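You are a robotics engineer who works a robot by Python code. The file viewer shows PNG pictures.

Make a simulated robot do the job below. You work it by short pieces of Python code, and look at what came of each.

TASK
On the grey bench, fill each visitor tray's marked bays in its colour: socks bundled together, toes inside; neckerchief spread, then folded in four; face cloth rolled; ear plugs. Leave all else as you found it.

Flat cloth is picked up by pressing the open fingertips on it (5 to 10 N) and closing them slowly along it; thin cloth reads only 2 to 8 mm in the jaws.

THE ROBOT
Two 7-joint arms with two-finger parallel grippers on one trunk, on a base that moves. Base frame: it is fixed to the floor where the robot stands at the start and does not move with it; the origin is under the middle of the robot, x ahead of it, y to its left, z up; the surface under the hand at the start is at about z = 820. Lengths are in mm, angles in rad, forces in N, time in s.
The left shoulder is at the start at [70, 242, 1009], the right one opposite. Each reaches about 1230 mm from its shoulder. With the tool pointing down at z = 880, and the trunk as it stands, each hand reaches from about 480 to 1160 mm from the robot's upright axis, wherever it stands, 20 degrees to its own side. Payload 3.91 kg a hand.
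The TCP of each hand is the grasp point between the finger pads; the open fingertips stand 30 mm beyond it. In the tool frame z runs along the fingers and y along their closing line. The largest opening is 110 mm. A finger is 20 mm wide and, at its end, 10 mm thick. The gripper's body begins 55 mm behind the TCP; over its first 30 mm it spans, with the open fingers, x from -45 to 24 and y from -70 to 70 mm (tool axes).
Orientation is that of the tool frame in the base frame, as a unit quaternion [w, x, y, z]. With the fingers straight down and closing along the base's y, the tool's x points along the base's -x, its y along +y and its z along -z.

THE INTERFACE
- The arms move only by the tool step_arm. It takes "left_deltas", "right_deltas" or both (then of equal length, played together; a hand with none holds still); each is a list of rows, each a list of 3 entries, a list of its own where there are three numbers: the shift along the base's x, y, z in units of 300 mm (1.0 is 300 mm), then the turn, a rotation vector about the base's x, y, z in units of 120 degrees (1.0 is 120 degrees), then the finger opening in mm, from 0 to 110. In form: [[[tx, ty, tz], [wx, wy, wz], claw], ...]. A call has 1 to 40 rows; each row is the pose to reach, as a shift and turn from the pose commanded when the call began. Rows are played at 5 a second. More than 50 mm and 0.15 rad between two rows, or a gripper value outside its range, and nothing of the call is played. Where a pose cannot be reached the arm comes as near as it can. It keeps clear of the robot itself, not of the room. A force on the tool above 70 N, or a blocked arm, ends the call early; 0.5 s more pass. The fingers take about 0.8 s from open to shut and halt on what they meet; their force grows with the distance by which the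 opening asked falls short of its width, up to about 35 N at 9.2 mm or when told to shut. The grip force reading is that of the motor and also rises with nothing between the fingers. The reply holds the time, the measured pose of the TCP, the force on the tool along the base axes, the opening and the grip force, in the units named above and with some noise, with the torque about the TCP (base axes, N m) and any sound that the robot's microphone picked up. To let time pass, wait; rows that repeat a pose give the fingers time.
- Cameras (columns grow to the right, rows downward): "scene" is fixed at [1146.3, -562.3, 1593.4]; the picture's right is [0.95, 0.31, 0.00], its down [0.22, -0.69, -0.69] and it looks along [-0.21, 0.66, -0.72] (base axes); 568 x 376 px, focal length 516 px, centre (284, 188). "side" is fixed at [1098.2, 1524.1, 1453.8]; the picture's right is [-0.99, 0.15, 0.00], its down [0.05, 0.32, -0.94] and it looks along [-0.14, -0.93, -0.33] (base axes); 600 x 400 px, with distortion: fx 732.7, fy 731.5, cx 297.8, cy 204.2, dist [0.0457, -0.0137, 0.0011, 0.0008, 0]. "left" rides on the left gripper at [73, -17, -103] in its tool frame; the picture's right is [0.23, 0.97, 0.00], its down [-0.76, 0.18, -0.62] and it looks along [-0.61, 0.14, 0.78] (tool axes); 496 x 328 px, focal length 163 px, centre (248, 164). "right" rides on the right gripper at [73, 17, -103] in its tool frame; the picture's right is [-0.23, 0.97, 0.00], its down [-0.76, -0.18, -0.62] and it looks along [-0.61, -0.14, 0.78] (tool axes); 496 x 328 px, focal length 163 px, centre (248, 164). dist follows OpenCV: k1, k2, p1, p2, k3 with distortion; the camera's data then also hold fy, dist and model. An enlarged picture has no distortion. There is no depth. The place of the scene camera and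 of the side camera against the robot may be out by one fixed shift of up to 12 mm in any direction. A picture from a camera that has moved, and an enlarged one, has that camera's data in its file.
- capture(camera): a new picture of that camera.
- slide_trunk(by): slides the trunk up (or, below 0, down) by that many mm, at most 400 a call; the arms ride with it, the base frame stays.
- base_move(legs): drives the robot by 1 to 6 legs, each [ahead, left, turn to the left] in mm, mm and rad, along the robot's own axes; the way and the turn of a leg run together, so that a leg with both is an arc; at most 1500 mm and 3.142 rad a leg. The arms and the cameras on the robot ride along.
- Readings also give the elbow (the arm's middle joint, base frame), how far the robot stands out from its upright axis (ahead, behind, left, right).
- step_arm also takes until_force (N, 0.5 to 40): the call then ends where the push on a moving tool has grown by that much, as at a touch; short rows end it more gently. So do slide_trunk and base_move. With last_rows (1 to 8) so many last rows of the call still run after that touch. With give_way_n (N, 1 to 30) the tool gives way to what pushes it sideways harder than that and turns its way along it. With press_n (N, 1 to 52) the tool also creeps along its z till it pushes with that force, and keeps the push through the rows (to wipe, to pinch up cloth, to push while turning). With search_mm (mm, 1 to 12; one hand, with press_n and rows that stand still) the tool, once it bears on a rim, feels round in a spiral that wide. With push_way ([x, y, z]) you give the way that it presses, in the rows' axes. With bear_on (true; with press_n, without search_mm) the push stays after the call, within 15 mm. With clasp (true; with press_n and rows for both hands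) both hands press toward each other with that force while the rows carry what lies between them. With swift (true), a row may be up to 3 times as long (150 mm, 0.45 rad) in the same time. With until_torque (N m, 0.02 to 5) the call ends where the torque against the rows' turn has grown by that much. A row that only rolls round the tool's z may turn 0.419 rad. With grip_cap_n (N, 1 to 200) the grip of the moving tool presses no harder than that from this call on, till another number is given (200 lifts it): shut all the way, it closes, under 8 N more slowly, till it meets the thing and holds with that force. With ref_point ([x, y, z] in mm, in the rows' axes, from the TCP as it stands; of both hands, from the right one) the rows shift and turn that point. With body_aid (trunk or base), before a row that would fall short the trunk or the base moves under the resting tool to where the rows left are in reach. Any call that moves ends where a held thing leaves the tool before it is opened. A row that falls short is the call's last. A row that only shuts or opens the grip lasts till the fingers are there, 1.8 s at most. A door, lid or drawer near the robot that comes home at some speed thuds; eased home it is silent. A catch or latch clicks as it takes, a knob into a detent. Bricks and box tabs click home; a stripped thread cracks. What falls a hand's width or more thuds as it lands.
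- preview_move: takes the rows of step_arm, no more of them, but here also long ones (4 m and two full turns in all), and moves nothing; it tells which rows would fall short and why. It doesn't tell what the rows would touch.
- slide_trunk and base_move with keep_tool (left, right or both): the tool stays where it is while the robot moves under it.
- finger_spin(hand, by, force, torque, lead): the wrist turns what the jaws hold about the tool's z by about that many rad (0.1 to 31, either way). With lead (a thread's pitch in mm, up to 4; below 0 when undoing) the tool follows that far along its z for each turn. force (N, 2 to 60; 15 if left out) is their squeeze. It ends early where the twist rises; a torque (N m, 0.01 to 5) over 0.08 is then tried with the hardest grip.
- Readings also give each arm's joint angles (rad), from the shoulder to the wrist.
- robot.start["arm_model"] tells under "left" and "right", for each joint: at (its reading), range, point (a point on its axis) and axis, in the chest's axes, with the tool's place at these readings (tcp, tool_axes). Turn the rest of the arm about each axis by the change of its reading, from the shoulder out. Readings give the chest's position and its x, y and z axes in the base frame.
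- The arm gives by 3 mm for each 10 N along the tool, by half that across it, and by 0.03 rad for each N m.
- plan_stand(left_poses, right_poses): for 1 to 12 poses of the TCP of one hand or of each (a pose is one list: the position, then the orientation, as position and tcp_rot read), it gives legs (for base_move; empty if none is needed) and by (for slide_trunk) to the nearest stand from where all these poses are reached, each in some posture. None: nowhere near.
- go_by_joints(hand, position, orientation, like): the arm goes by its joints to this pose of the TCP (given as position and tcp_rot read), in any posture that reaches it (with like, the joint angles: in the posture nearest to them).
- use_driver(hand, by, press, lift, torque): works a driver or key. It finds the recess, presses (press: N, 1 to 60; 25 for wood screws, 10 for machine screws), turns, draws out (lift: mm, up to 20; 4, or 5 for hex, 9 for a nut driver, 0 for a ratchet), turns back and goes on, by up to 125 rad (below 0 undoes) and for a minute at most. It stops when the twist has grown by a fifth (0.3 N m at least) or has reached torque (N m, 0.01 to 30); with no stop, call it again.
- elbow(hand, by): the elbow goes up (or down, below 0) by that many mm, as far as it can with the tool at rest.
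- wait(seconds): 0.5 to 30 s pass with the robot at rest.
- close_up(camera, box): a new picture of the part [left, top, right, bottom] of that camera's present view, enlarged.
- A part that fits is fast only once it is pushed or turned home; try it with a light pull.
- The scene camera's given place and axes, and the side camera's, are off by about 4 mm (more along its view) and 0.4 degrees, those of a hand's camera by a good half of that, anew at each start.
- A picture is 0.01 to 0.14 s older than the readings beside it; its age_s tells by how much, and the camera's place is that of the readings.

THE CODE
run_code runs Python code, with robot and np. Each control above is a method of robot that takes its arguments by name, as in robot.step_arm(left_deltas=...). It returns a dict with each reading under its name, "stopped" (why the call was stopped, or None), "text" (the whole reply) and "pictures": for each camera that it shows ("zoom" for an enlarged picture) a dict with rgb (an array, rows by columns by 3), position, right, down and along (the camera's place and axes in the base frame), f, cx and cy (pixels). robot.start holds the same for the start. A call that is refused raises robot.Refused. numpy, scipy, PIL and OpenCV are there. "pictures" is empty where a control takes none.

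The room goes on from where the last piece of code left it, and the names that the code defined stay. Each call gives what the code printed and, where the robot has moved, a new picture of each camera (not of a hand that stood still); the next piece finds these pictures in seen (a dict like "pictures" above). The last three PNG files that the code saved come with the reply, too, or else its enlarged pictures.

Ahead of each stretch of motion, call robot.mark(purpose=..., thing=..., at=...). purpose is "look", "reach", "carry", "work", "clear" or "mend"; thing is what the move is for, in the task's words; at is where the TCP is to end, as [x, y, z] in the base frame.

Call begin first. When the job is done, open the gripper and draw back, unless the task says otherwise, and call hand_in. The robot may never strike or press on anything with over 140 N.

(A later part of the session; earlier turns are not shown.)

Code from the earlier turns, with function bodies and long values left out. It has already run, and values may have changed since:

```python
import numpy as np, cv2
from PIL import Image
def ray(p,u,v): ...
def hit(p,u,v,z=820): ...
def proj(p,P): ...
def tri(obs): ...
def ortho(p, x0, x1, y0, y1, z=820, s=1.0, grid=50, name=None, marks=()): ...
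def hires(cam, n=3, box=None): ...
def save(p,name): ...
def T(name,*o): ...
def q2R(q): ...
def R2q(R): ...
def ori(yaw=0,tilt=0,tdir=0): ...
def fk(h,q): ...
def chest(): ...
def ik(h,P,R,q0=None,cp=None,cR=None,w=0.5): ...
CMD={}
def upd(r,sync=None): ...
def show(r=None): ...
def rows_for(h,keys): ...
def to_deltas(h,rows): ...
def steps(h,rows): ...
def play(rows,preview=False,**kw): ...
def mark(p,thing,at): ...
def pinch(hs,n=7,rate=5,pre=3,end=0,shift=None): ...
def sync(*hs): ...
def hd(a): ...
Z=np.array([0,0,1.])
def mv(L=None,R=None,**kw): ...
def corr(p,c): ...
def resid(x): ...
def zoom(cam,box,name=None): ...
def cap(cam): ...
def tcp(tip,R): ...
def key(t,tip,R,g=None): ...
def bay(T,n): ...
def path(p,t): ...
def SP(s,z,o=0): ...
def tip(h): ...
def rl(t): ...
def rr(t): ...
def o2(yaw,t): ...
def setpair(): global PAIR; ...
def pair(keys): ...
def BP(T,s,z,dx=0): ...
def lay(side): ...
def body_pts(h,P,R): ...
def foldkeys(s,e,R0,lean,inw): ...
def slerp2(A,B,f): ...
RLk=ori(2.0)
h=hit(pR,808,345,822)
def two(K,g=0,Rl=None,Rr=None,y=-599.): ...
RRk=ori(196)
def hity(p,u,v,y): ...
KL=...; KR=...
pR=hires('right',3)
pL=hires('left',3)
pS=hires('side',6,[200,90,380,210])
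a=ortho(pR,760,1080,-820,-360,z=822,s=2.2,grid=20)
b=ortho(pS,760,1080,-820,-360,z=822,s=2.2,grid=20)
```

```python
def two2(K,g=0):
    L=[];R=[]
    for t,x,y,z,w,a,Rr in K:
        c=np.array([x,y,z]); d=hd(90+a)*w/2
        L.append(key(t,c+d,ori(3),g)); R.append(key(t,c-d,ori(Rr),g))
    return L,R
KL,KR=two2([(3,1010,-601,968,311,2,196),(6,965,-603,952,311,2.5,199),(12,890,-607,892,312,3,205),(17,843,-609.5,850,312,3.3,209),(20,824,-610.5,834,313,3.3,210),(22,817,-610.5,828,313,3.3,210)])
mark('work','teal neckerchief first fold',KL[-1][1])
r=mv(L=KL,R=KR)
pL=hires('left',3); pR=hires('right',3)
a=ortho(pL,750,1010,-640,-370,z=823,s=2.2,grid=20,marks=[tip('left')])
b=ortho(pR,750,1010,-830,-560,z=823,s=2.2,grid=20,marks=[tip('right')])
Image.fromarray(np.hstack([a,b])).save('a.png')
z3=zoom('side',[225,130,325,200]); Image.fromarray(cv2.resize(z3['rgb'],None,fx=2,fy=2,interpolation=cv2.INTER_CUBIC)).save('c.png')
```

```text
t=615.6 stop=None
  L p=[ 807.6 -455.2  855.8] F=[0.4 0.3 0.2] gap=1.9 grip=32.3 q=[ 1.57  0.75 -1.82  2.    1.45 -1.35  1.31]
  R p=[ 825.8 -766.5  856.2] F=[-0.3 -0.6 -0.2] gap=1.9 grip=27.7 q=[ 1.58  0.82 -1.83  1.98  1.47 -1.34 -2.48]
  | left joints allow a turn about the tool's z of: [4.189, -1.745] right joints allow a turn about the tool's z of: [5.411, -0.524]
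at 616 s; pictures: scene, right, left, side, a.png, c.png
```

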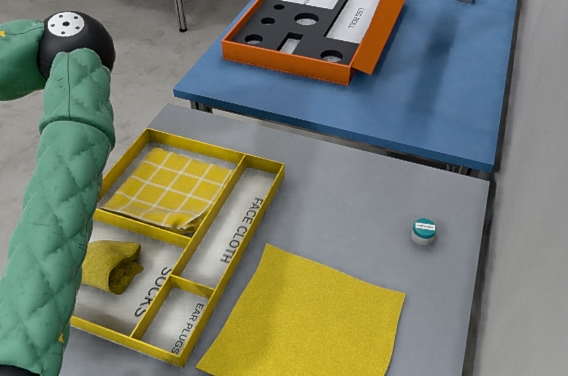

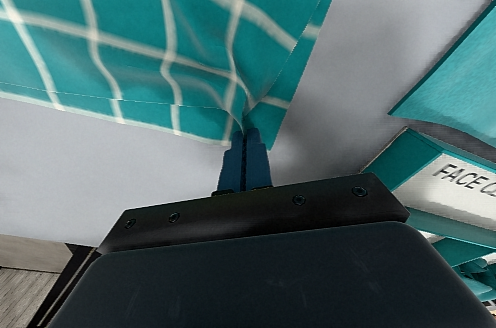

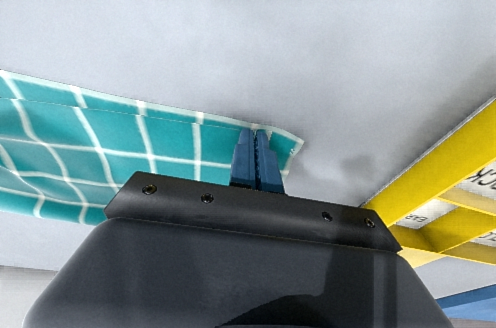

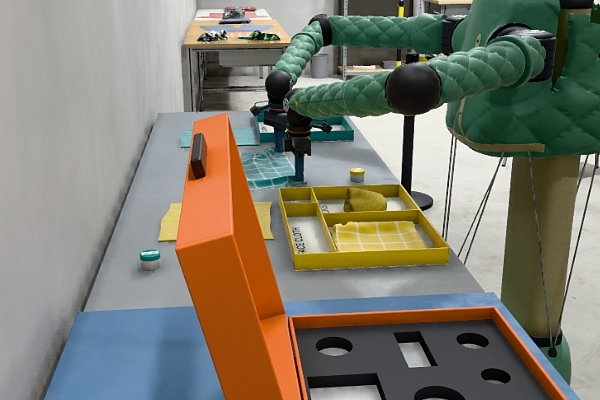

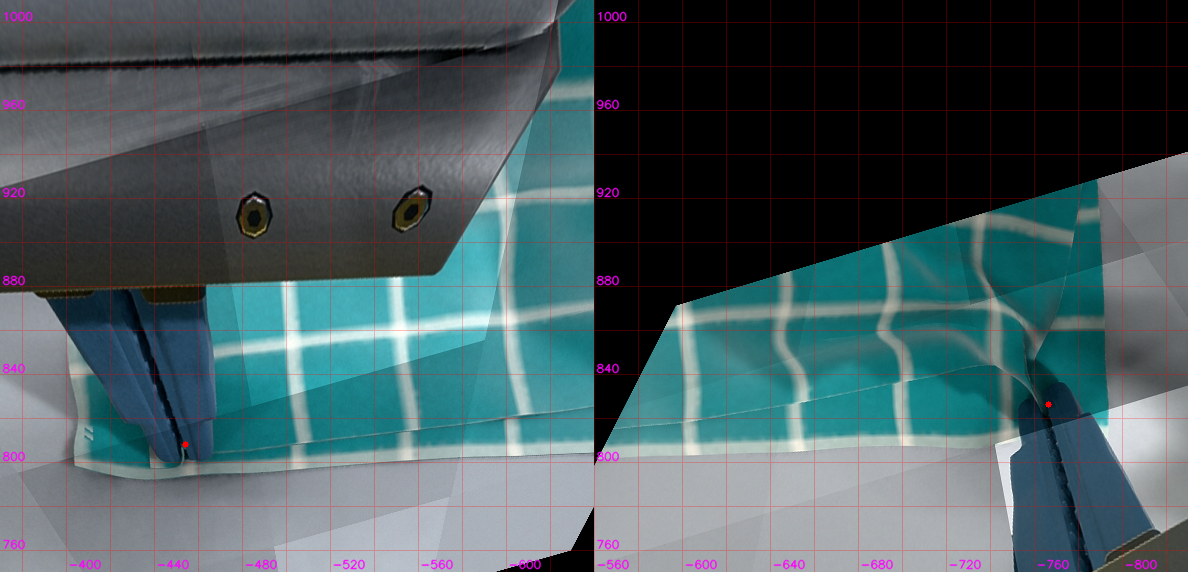

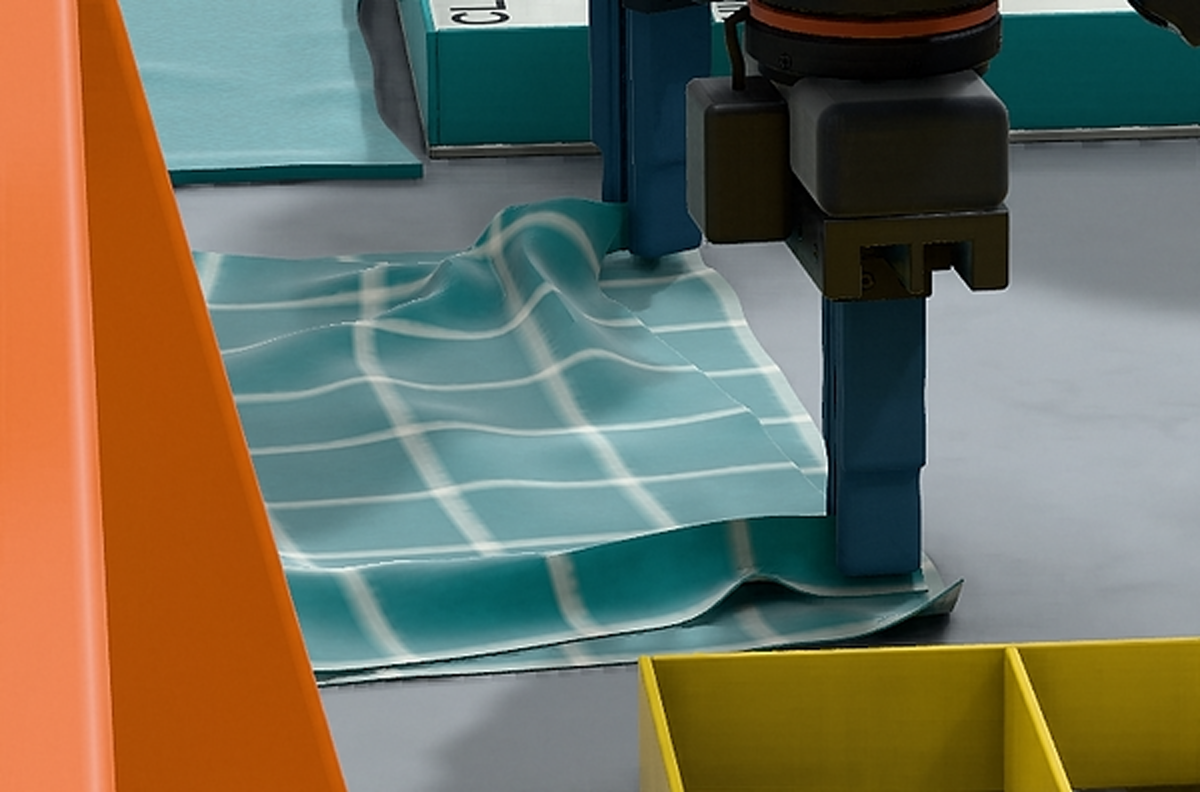

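```python
a=tip('left').copy(); b=tip('right').copy(); RLk=CMD['left'][1]; RRk=CMD['right'][1]
mark('clear','teal neckerchief',tcp(a+[-3,20,30],RLk))
a1=a+[-3,0,-2]; b1=b+[-11,-3,1]
r=mv(L=[key(3,a1,RLk,0),key(4,a1+[-.3,6,0],RLk,14),key(9,a1+[-1,20,0],RLk,44),key(10,a1+[-1,20,0],RLk,44),key(13,a1+[2,20,36],RLk,44)],
     R=[key(3,b1,RRk,0),key(4,b1,RRk,14),key(9,b1+[-3,-2,4],RRk,44),key(10,b1+[-3,-2,8],RRk,44),key(13,b1+[0,0,34],RRk,44)])
pL=hires('left',3); pR=hires('right',3)
a=ortho(pL,750,1010,-640,-370,z=823,s=2.2,grid=20,marks=[tip('left')])
b=ortho(pR,750,1010,-830,-560,z=823,s=2.2,grid=20,marks=[tip('right')])
Image.fromarray(np.hstack([a,b])).save('a.png')
z3=zoom('side',[225,130,325,200]); Image.fromarray(cv2.resize(z3['rgb'],None,fx=2,fy=2,interpolation=cv2.INTER_CUBIC)).save('c.png')
```

```text
t=619.1 stop=None
  L p=[ 806.8 -434.7  889.5] F=[-0.1  0.6  0.2] gap=43.9 grip=0.1 q=[ 1.61  0.79 -1.8   2.03  1.5  -1.38  1.29]
  R p=[ 815.2 -769.5  890.9] F=[-0.2 -0.5 -0.4] gap=43.7 grip=0.0 q=[ 1.62  0.84 -1.81  2.02  1.51 -1.37 -2.47]
  | left joints allow a turn about the tool's z of: [4.189, -1.745] right joints allow a turn about the tool's z of: [5.411, -0.524]
at 619 s; pictures: scene, right, left, side, a.png, c.png
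```

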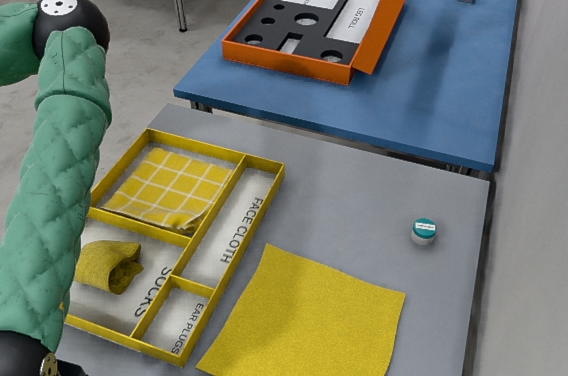

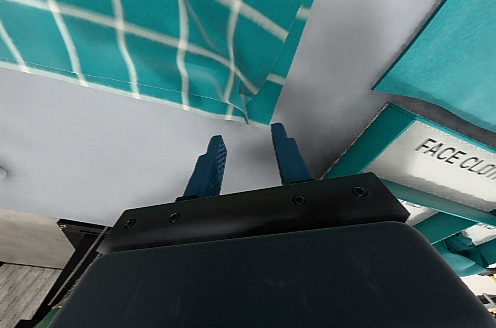

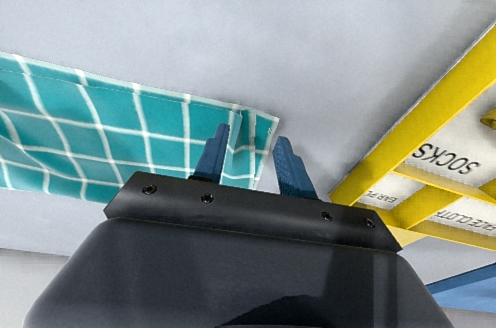

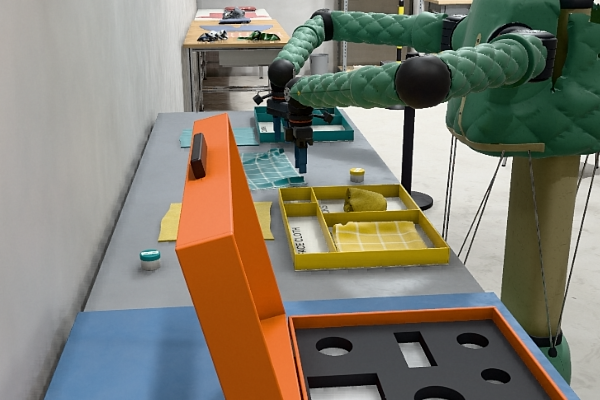

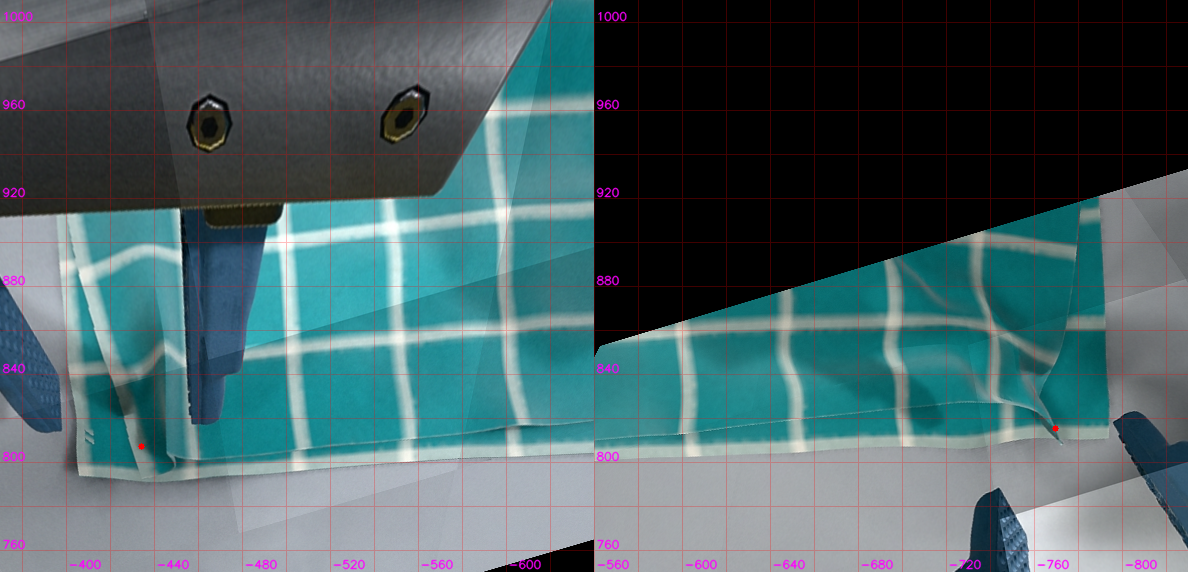

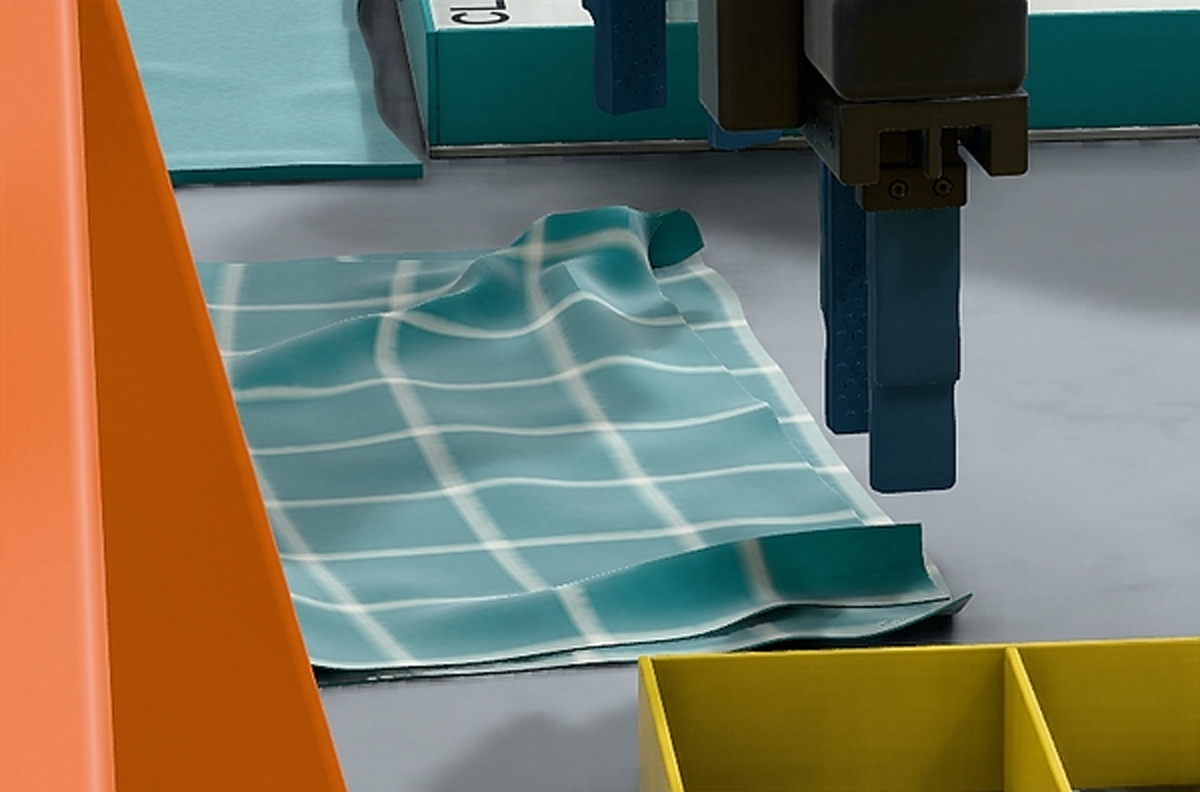

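```python
z2=zoom('right',[195,45,305,135]); Image.fromarray(cv2.resize(z2['rgb'],None,fx=2,fy=2,interpolation=cv2.INTER_CUBIC)).save('a.png')
a=ortho(pL,780,900,-490,-380,z=824,s=5,grid=10)
b=ortho(pR,780,900,-810,-700,z=824,s=5,grid=10)
Image.fromarray(np.hstack([a,b])).save('b.png')
z3=zoom('side',[255,140,295,165]); Image.fromarray(cv2.resize(z3['rgb'],None,fx=2,fy=2,interpolation=cv2.INTER_CUBIC)).save('c.png')
print(pR['position'],pL['position'])
```

```text
[ 889.12 -748.28  995.52] [ 733.79 -460.22  996.56]
at 619 s; pictures: a.png, b.png, c.png
```

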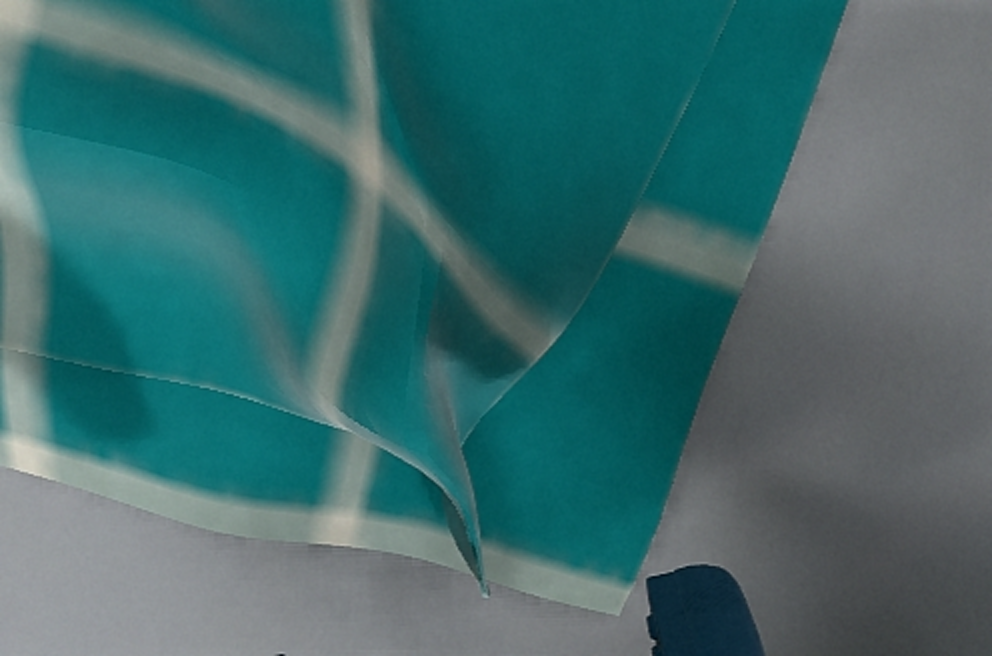

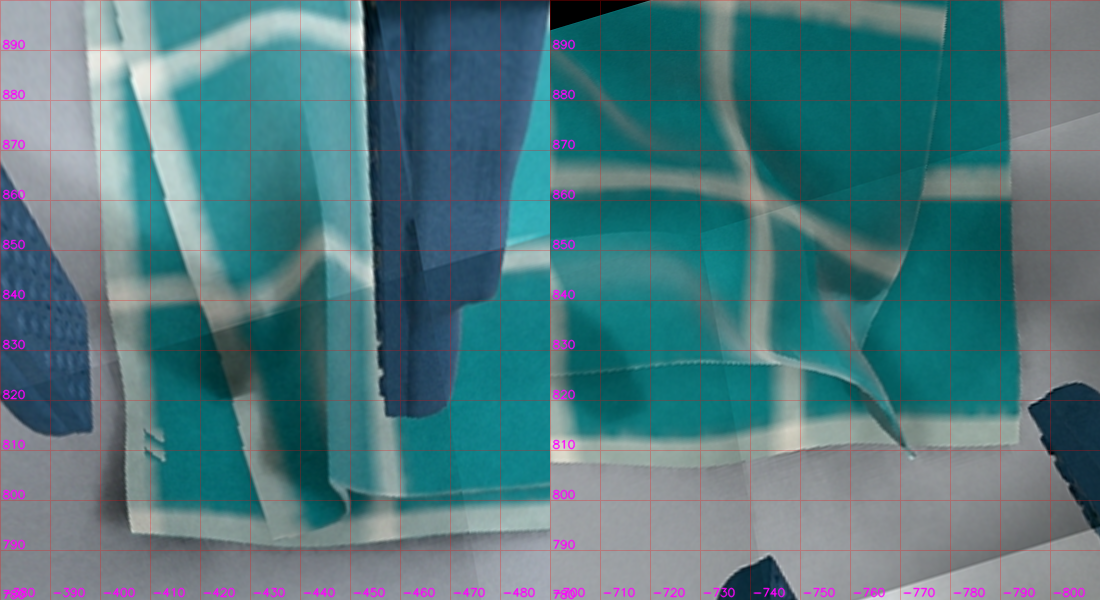

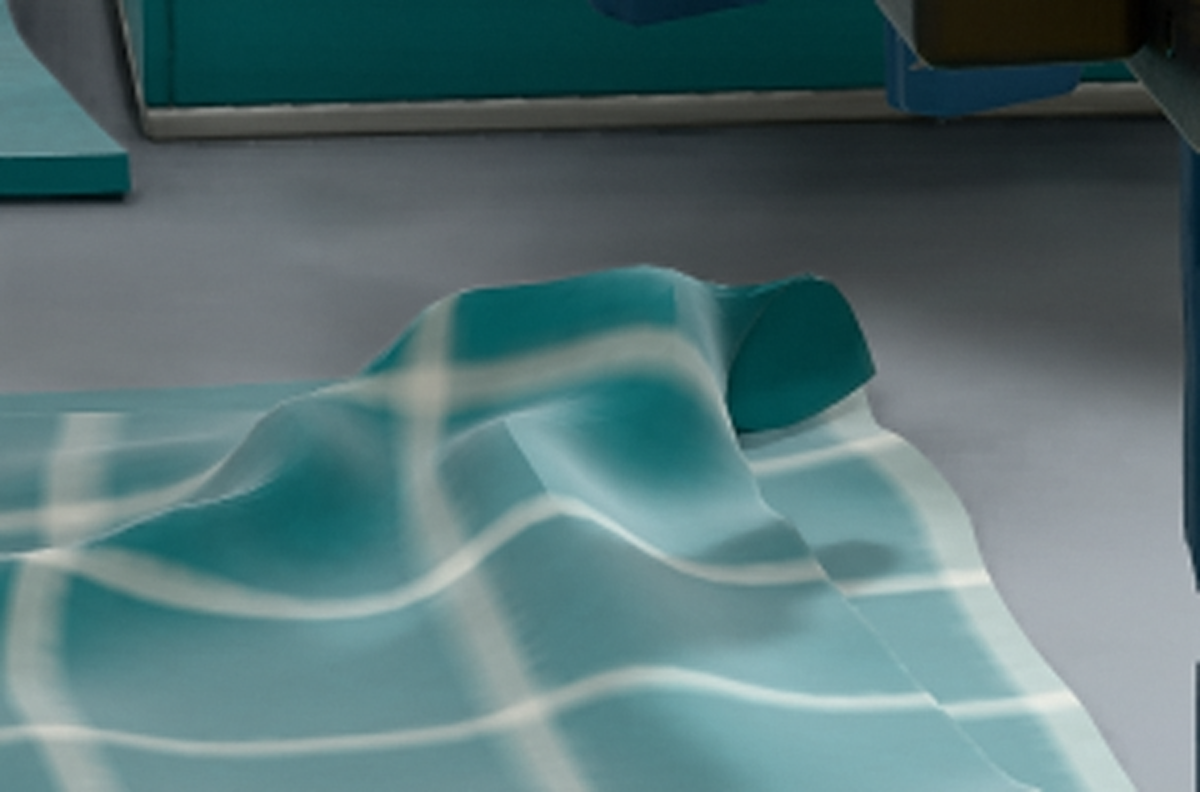

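```python
RLs=ori(3); RRs=ori(216)
gL=np.array([816,-446.5,825.]); gR=np.array([851,-750.5,826.])
mark('work','teal neckerchief corners',tcp(gL,RLs))
mv(L=[key(4,gL+Z*20,RLs,18),key(7,gL,RLs,18)],R=[key(4,gR+Z*22,RRs,30),key(7,gR,RRs,30)])
PL=CMD['left'][0].copy(); PR=CMD['right'][0].copy()
fs=[0,0,0,.15,.3,.45,.6,.75,.9,1,1]
r=play({'left':[(PL+f*np.array([0,15,0]),RLs,18+30*f) for f in fs],'right':[(PR+f*np.array([-6,-10,0]),RRs,30+23*f) for f in fs]},press_n=5)
sync()
r=mv(L=[key(3,tip('left')+[0,0,38],RLs,48)],R=[key(3,tip('right')+[0,0,38],RRs,53)])
pL=hires('left',3); pR=hires('right',3)
a=ortho(pL,750,1010,-640,-370,z=823,s=2.2,grid=20,marks=[tip('left')])
b=ortho(pR,750,1010,-830,-560,z=823,s=2.2,grid=20,marks=[tip('right')])
Image.fromarray(np.hstack([a,b])).save('a.png')
z3=zoom('side',[225,130,325,200]); Image.fromarray(cv2.resize(z3['rgb'],None,fx=2,fy=2,interpolation=cv2.INTER_CUBIC)).save('c.png')
```

```text
t=621.0 stop=None
  L p=[ 815.5 -447.   852.9] F=[0.1 0.7 0.2] gap=18.0 grip=0.2 q=[ 1.56  0.76 -1.81  1.99  1.45 -1.35  1.3 ]
  R p=[ 850.8 -750.1  854.6] F=[-0.3 -0.7 -0.3] gap=29.8 grip=0.2 q=[ 1.58  0.77 -1.83  1.92  1.49 -1.33 -2.6 ]
  | left joints allow a turn about the tool's z of: [4.189, -1.745] right joints allow a turn about the tool's z of: [5.585, -0.349]
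t=623.7 stop=None
  L p=[ 815.8 -432.7  852.2] F=[ 0.7 -0.9  3.8] gap=47.8 grip=0.2 q=[ 1.56  0.78 -1.81  1.99  1.45 -1.35  1.27]
  R p=[ 845.1 -760.   851.7] F=[0.  0.9 5.4] gap=53.3 grip=0.0 q=[ 1.58  0.79 -1.83  1.93  1.48 -1.33 -2.62]
  | left joints allow a turn about the tool's z of: [4.189, -1.745] right joints allow a turn about the tool's z of: [5.585, -0.349]
t=624.9 stop=None
  L p=[ 816.2 -431.9  888.2] F=[0.3 0.7 0.3] gap=48.0 grip=0.0 q=[ 1.59  0.79 -1.78  2.01  1.49 -1.39  1.26]
  R p=[ 845.4 -760.2  887.7] F=[-0.1 -0.6 -0.3] gap=50.6 grip=0.0 q=[ 1.61  0.8  -1.8   1.95  1.52 -1.37 -2.61]
  | left joints allow a turn about the tool's z of: [4.189, -1.745] right joints allow a turn about the tool's z of: [5.585, -0.349]
at 625 s; pictures: scene, right, left, side, a.png, c.png
```

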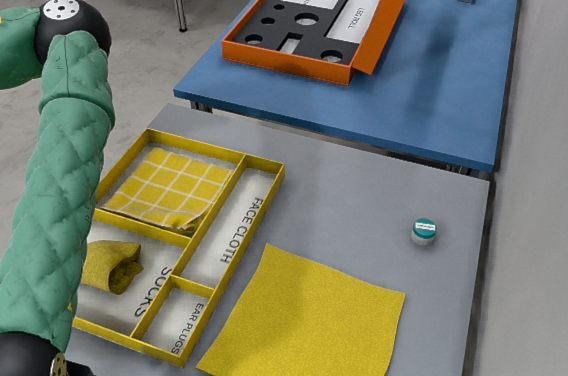

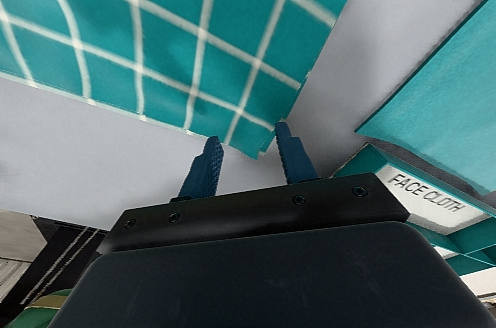

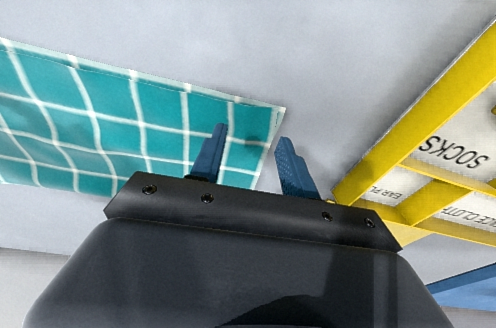

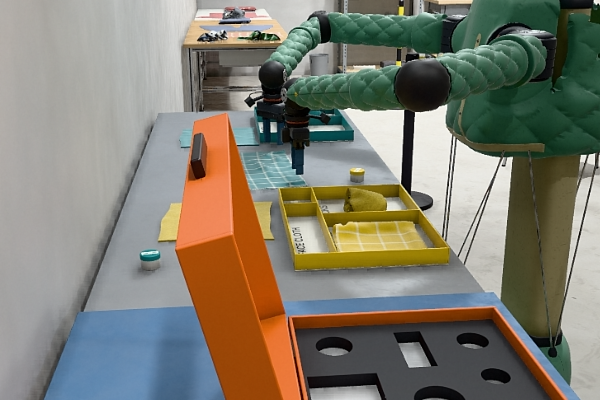

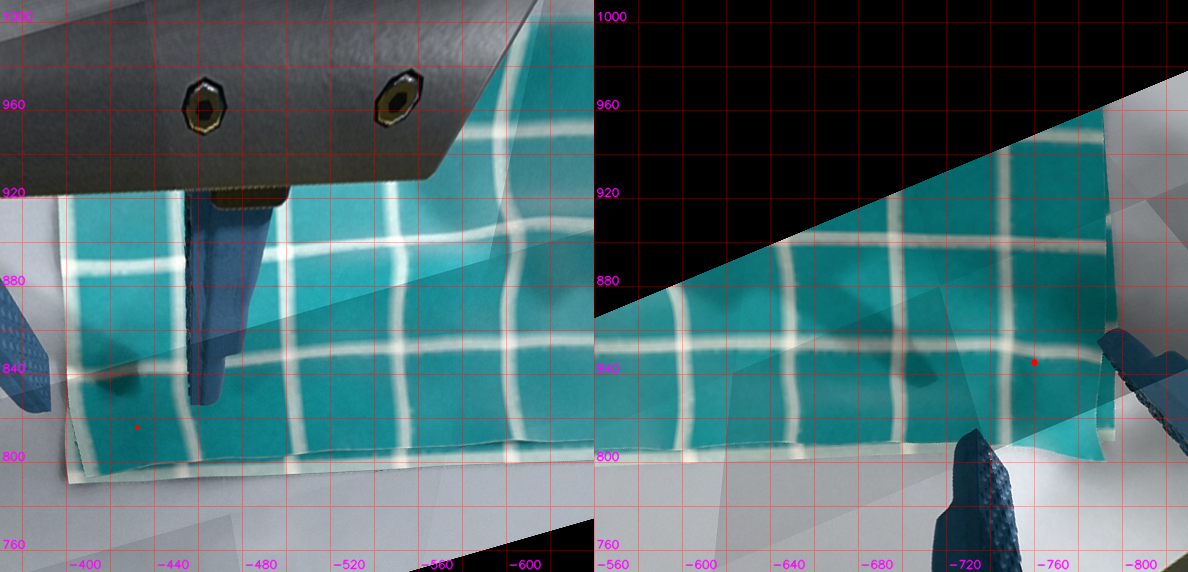

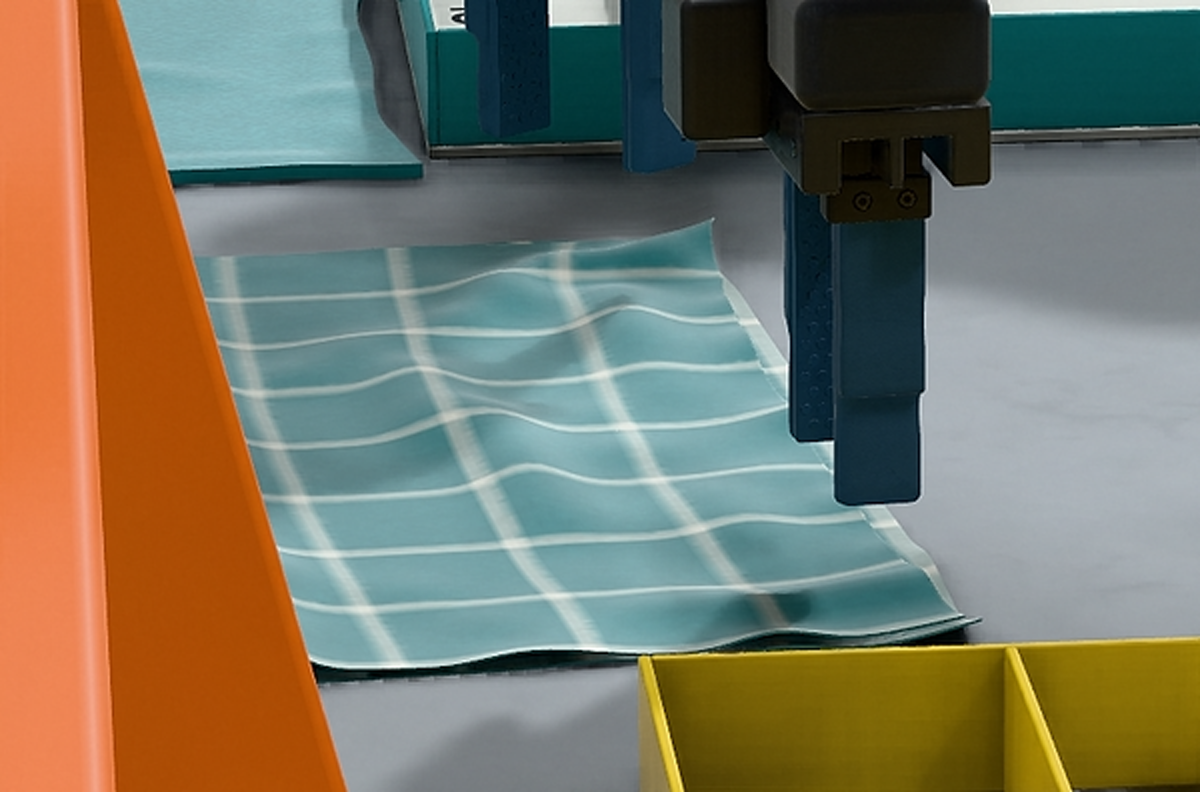

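```python
RLf=ori(2.9,7,2.9); RRf=ori(182.9)
KL=[key(5,[812,-500,862],slerp2(RLs,RLf,.4),44),key(11,[807,-598,850],RLf,40)]
KR=[key(5,[945,-700,866],ori(200),46),key(11,[985,-589,856],RRf,40)]
r=mv(L=KL,R=KR,preview=True)
if 'every row' in r['text']:
    mark('reach','teal neckerchief long edges',KL[-1][1])
    r=mv(L=KL,R=KR)
    pL=hires('left',3); pR=hires('right',3)
    a=ortho(pL,770,870,-680,-520,z=823,s=5,grid=10,marks=[tip('left')])
    b=ortho(pR,930,1030,-680,-520,z=826,s=5,grid=10,marks=[tip('right')])
    Image.fromarray(np.vstack([b,a])).save('a.png')
    ortho(pR,880,1060,-830,-360,z=826,s=2.4,grid=20,name='b.png')
```

```text
left rows 11 max step 21.8 0.016
right rows 11 max step 30.7 0.073
every row is in reach
t=627.8 stop=None
  L p=[ 802.9 -597.2  877.8] F=[0.2 0.6 0.2] gap=38.9 grip=0.1 q=[ 1.59  0.5  -1.78  1.98  1.37 -1.38  1.55]
  R p=[ 984.8 -588.8  883.6] F=[-0.2 -0.5 -0.3] gap=41.5 grip=0.1 q=[ 1.59  0.4  -1.77  1.49  1.6  -1.38 -2.11]
  | left joints allow a turn about the tool's z of: [4.538, -1.745] right joints allow a turn about the tool's z of: [5.061, -0.873]
at 628 s; pictures: scene, right, left, side, a.png, b.png
```

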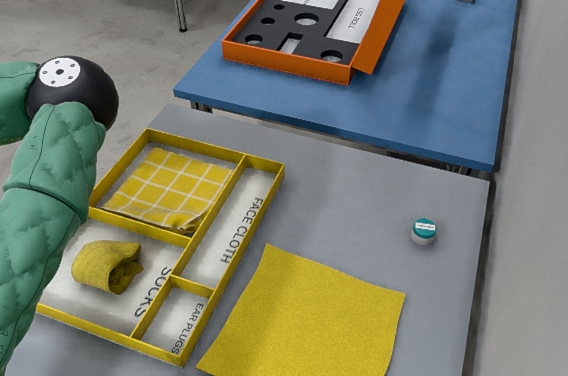

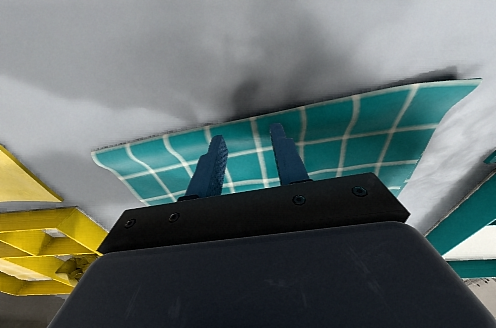

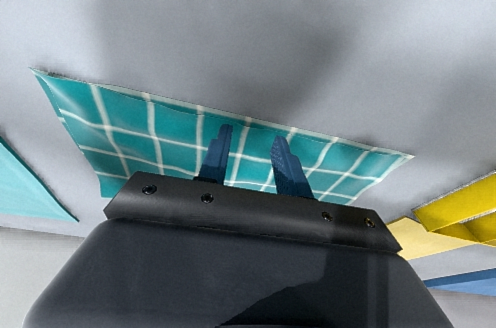

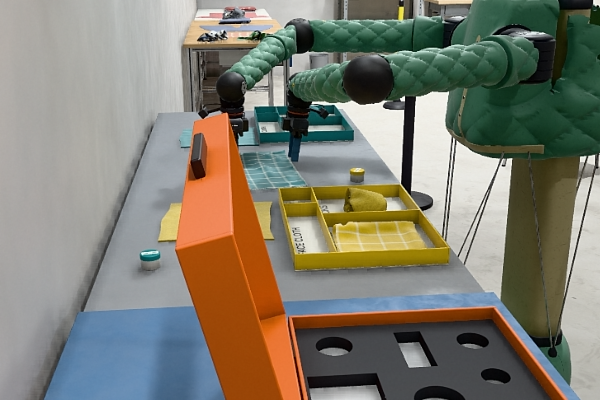

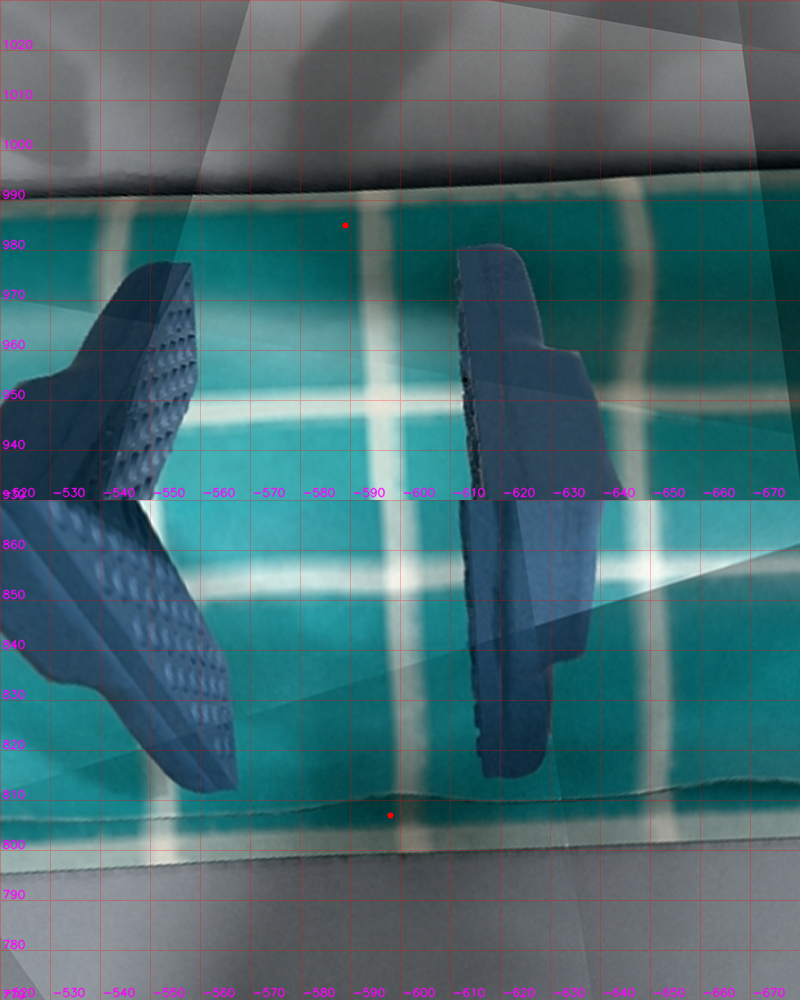

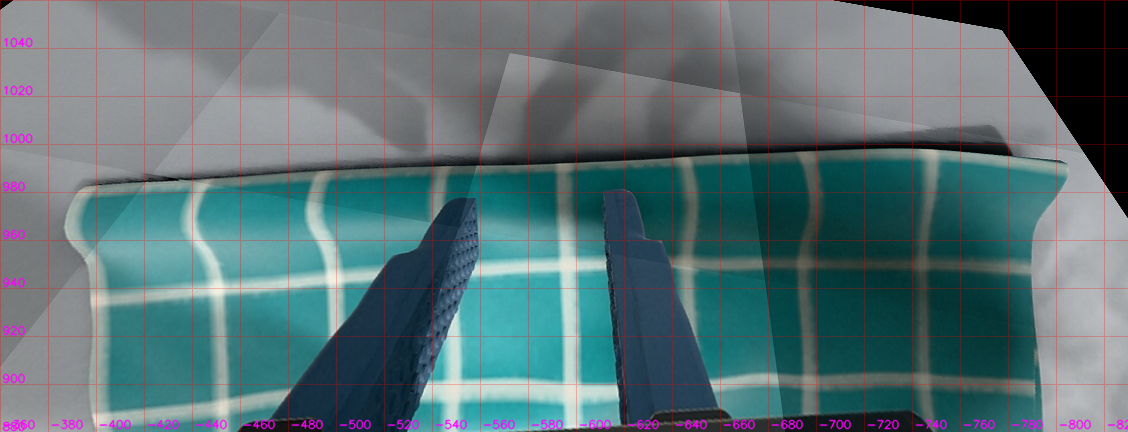

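```python
gL=np.array([807.5,-599,825.5]); gR=np.array([987,-592,825.5])
mark('reach','teal neckerchief long edges',tcp(gL,RLf))
mv(L=[key(2,gL+Z*12,RLf,40),key(4,gL,RLf,40)],R=[key(2,gR+Z*14,RRf,40),key(4,gR,RRf,40)])
r=pinch(['left','right'],n=9,rate=4,pre=4)
z1=zoom('left',[170,70,330,190]); z2=zoom('right',[160,60,320,180])
Image.fromarray(np.hstack([z1['rgb'],z2['rgb']])).save('a.png')
z3=zoom('side',[225,130,325,200]); Image.fromarray(cv2.resize(z3['rgb'],None,fx=2,fy=2,interpolation=cv2.INTER_CUBIC)).save('c.png')
```

```text
t=629.2 stop=None
  L p=[ 804.2 -598.6  853.5] F=[0.2 0.6 0.3] gap=38.9 grip=0.0 q=[ 1.56  0.5  -1.8   1.97  1.33 -1.36  1.55]
  R p=[ 987.4 -592.6  853.4] F=[-0.1 -0.1 -0.1] gap=38.6 grip=0.0 q=[ 1.56  0.4  -1.77  1.47  1.57 -1.36 -2.11]
  | left joints allow a turn about the tool's z of: [4.538, -1.571] right joints allow a turn about the tool's z of: [5.061, -0.873]
t=652.0 stop=None
  L p=[ 804.6 -598.   852.2] F=[-0.4  1.1 10.2] gap=2.2 grip=34.7 q=[ 1.54  0.5  -1.78  1.97  1.32 -1.36  1.55]
  R p=[ 987.  -591.5  851.1] F=[ 0.6 -1.2  8.4] gap=3.4 grip=10.8 q=[ 1.55  0.4  -1.76  1.47  1.56 -1.36 -2.12]
  | left joints allow a turn about the tool's z of: [4.538, -1.571] right joints allow a turn about the tool's z of: [5.061, -0.873]
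at 652 s; pictures: scene, right, left, side, a.png, c.png
```

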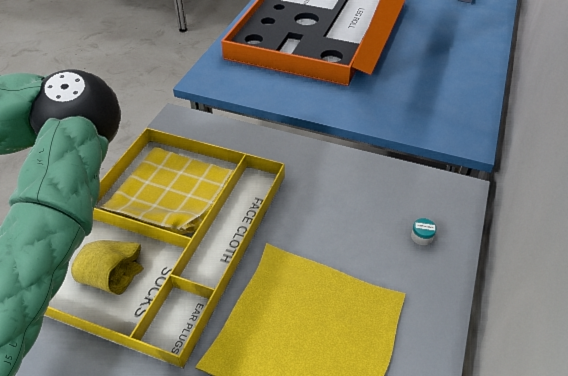

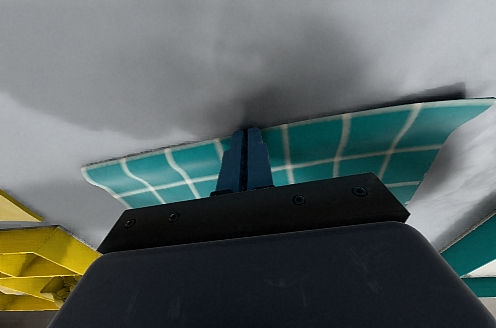

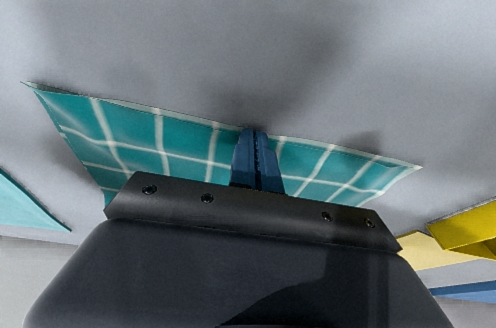

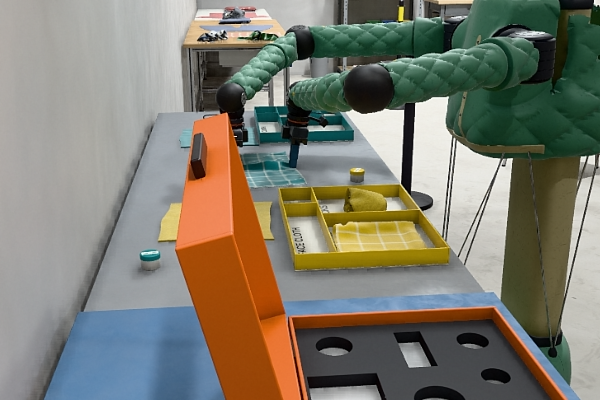

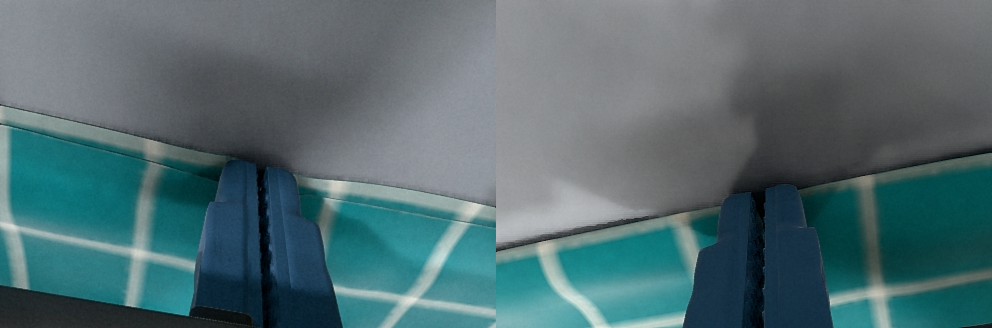

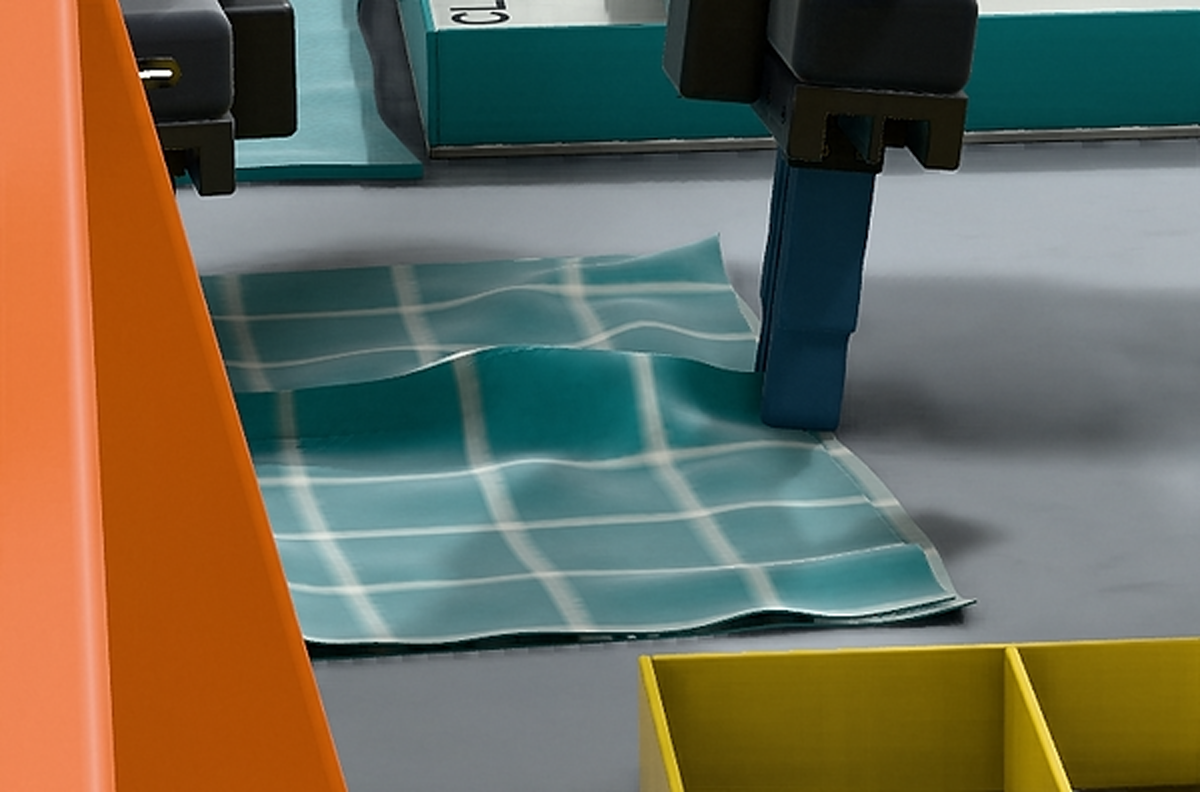

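```python
print(r['text'][-600:])
sync()
c0,a0=setpair(); print(c0,a0)
mark('carry','teal neckerchief',c0+Z*130)
KL,KR=pair([(2,c0+Z*4,a0,0,0),(4,c0+Z*20,a0,0,0),(9,c0+Z*100,a0,0,0)])
r=mv(L=KL,R=KR)
z1=zoom('left',[130,40,370,200]); z2=zoom('right',[130,40,370,200])
Image.fromarray(np.hstack([z1['rgb'],z2['rgb']])).save('a.png')
z3=zoom('side',[225,110,325,200]); Image.fromarray(cv2.resize(z3['rgb'],None,fx=2,fy=2,interpolation=cv2.INTER_CUBIC)).save('c.png')
```

```text
[0.34, -0.76, 8.83]
right_wrist_torque: [0.03, 0.02, 0.0]
right_finger_gap: 3.4
right_grip_force: 10.8
right_joint angles: [1.546, 0.398, -1.765, 1.466, 1.562, -1.36, -2.115]
right_elbow: [713.0, -1005.0, 1152.0]
left joints allow a turn about the tool's z of: [4.538, -1.571]
right joints allow a turn about the tool's z of: [5.061, -0.873]
trunk travel left (down, up): [-617.0, 323.0]
robot x, y, heading: [129.5, -588.4, 0.013]
stands out: [960.0, 270.0, 550.0, 510.0]
chest position: [138.9, -591.0, 1170.9]
chest axes: [[0.9999, 0.0085, -0.0097], [-0.0085, 1.0, -0.0002], [0.0097, 0.0003, 1.0]]
[ 897.63 -594.66  821.76] 2.0233670797575014
t=654.4 stop=None
  L p=[ 804.2 -598.3  948.3] F=[ 0.5  0.6 -0.1] gap=2.2 grip=35.1 q=[ 1.64  0.52 -1.7   2.    1.44 -1.45  1.54]
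  R p=[ 986.9 -592.2  946.3] F=[-0.5 -0.4 -0.5] gap=3.4 grip=10.4 q=[ 1.63  0.42 -1.71  1.5   1.62 -1.46 -2.11]
  | left joints allow a turn about the tool's z of: [4.538, -1.396] right joints allow a turn about the tool's z of: [5.061, -0.873]
at 654 s; pictures: scene, right, left, side, a.png, c.png
```

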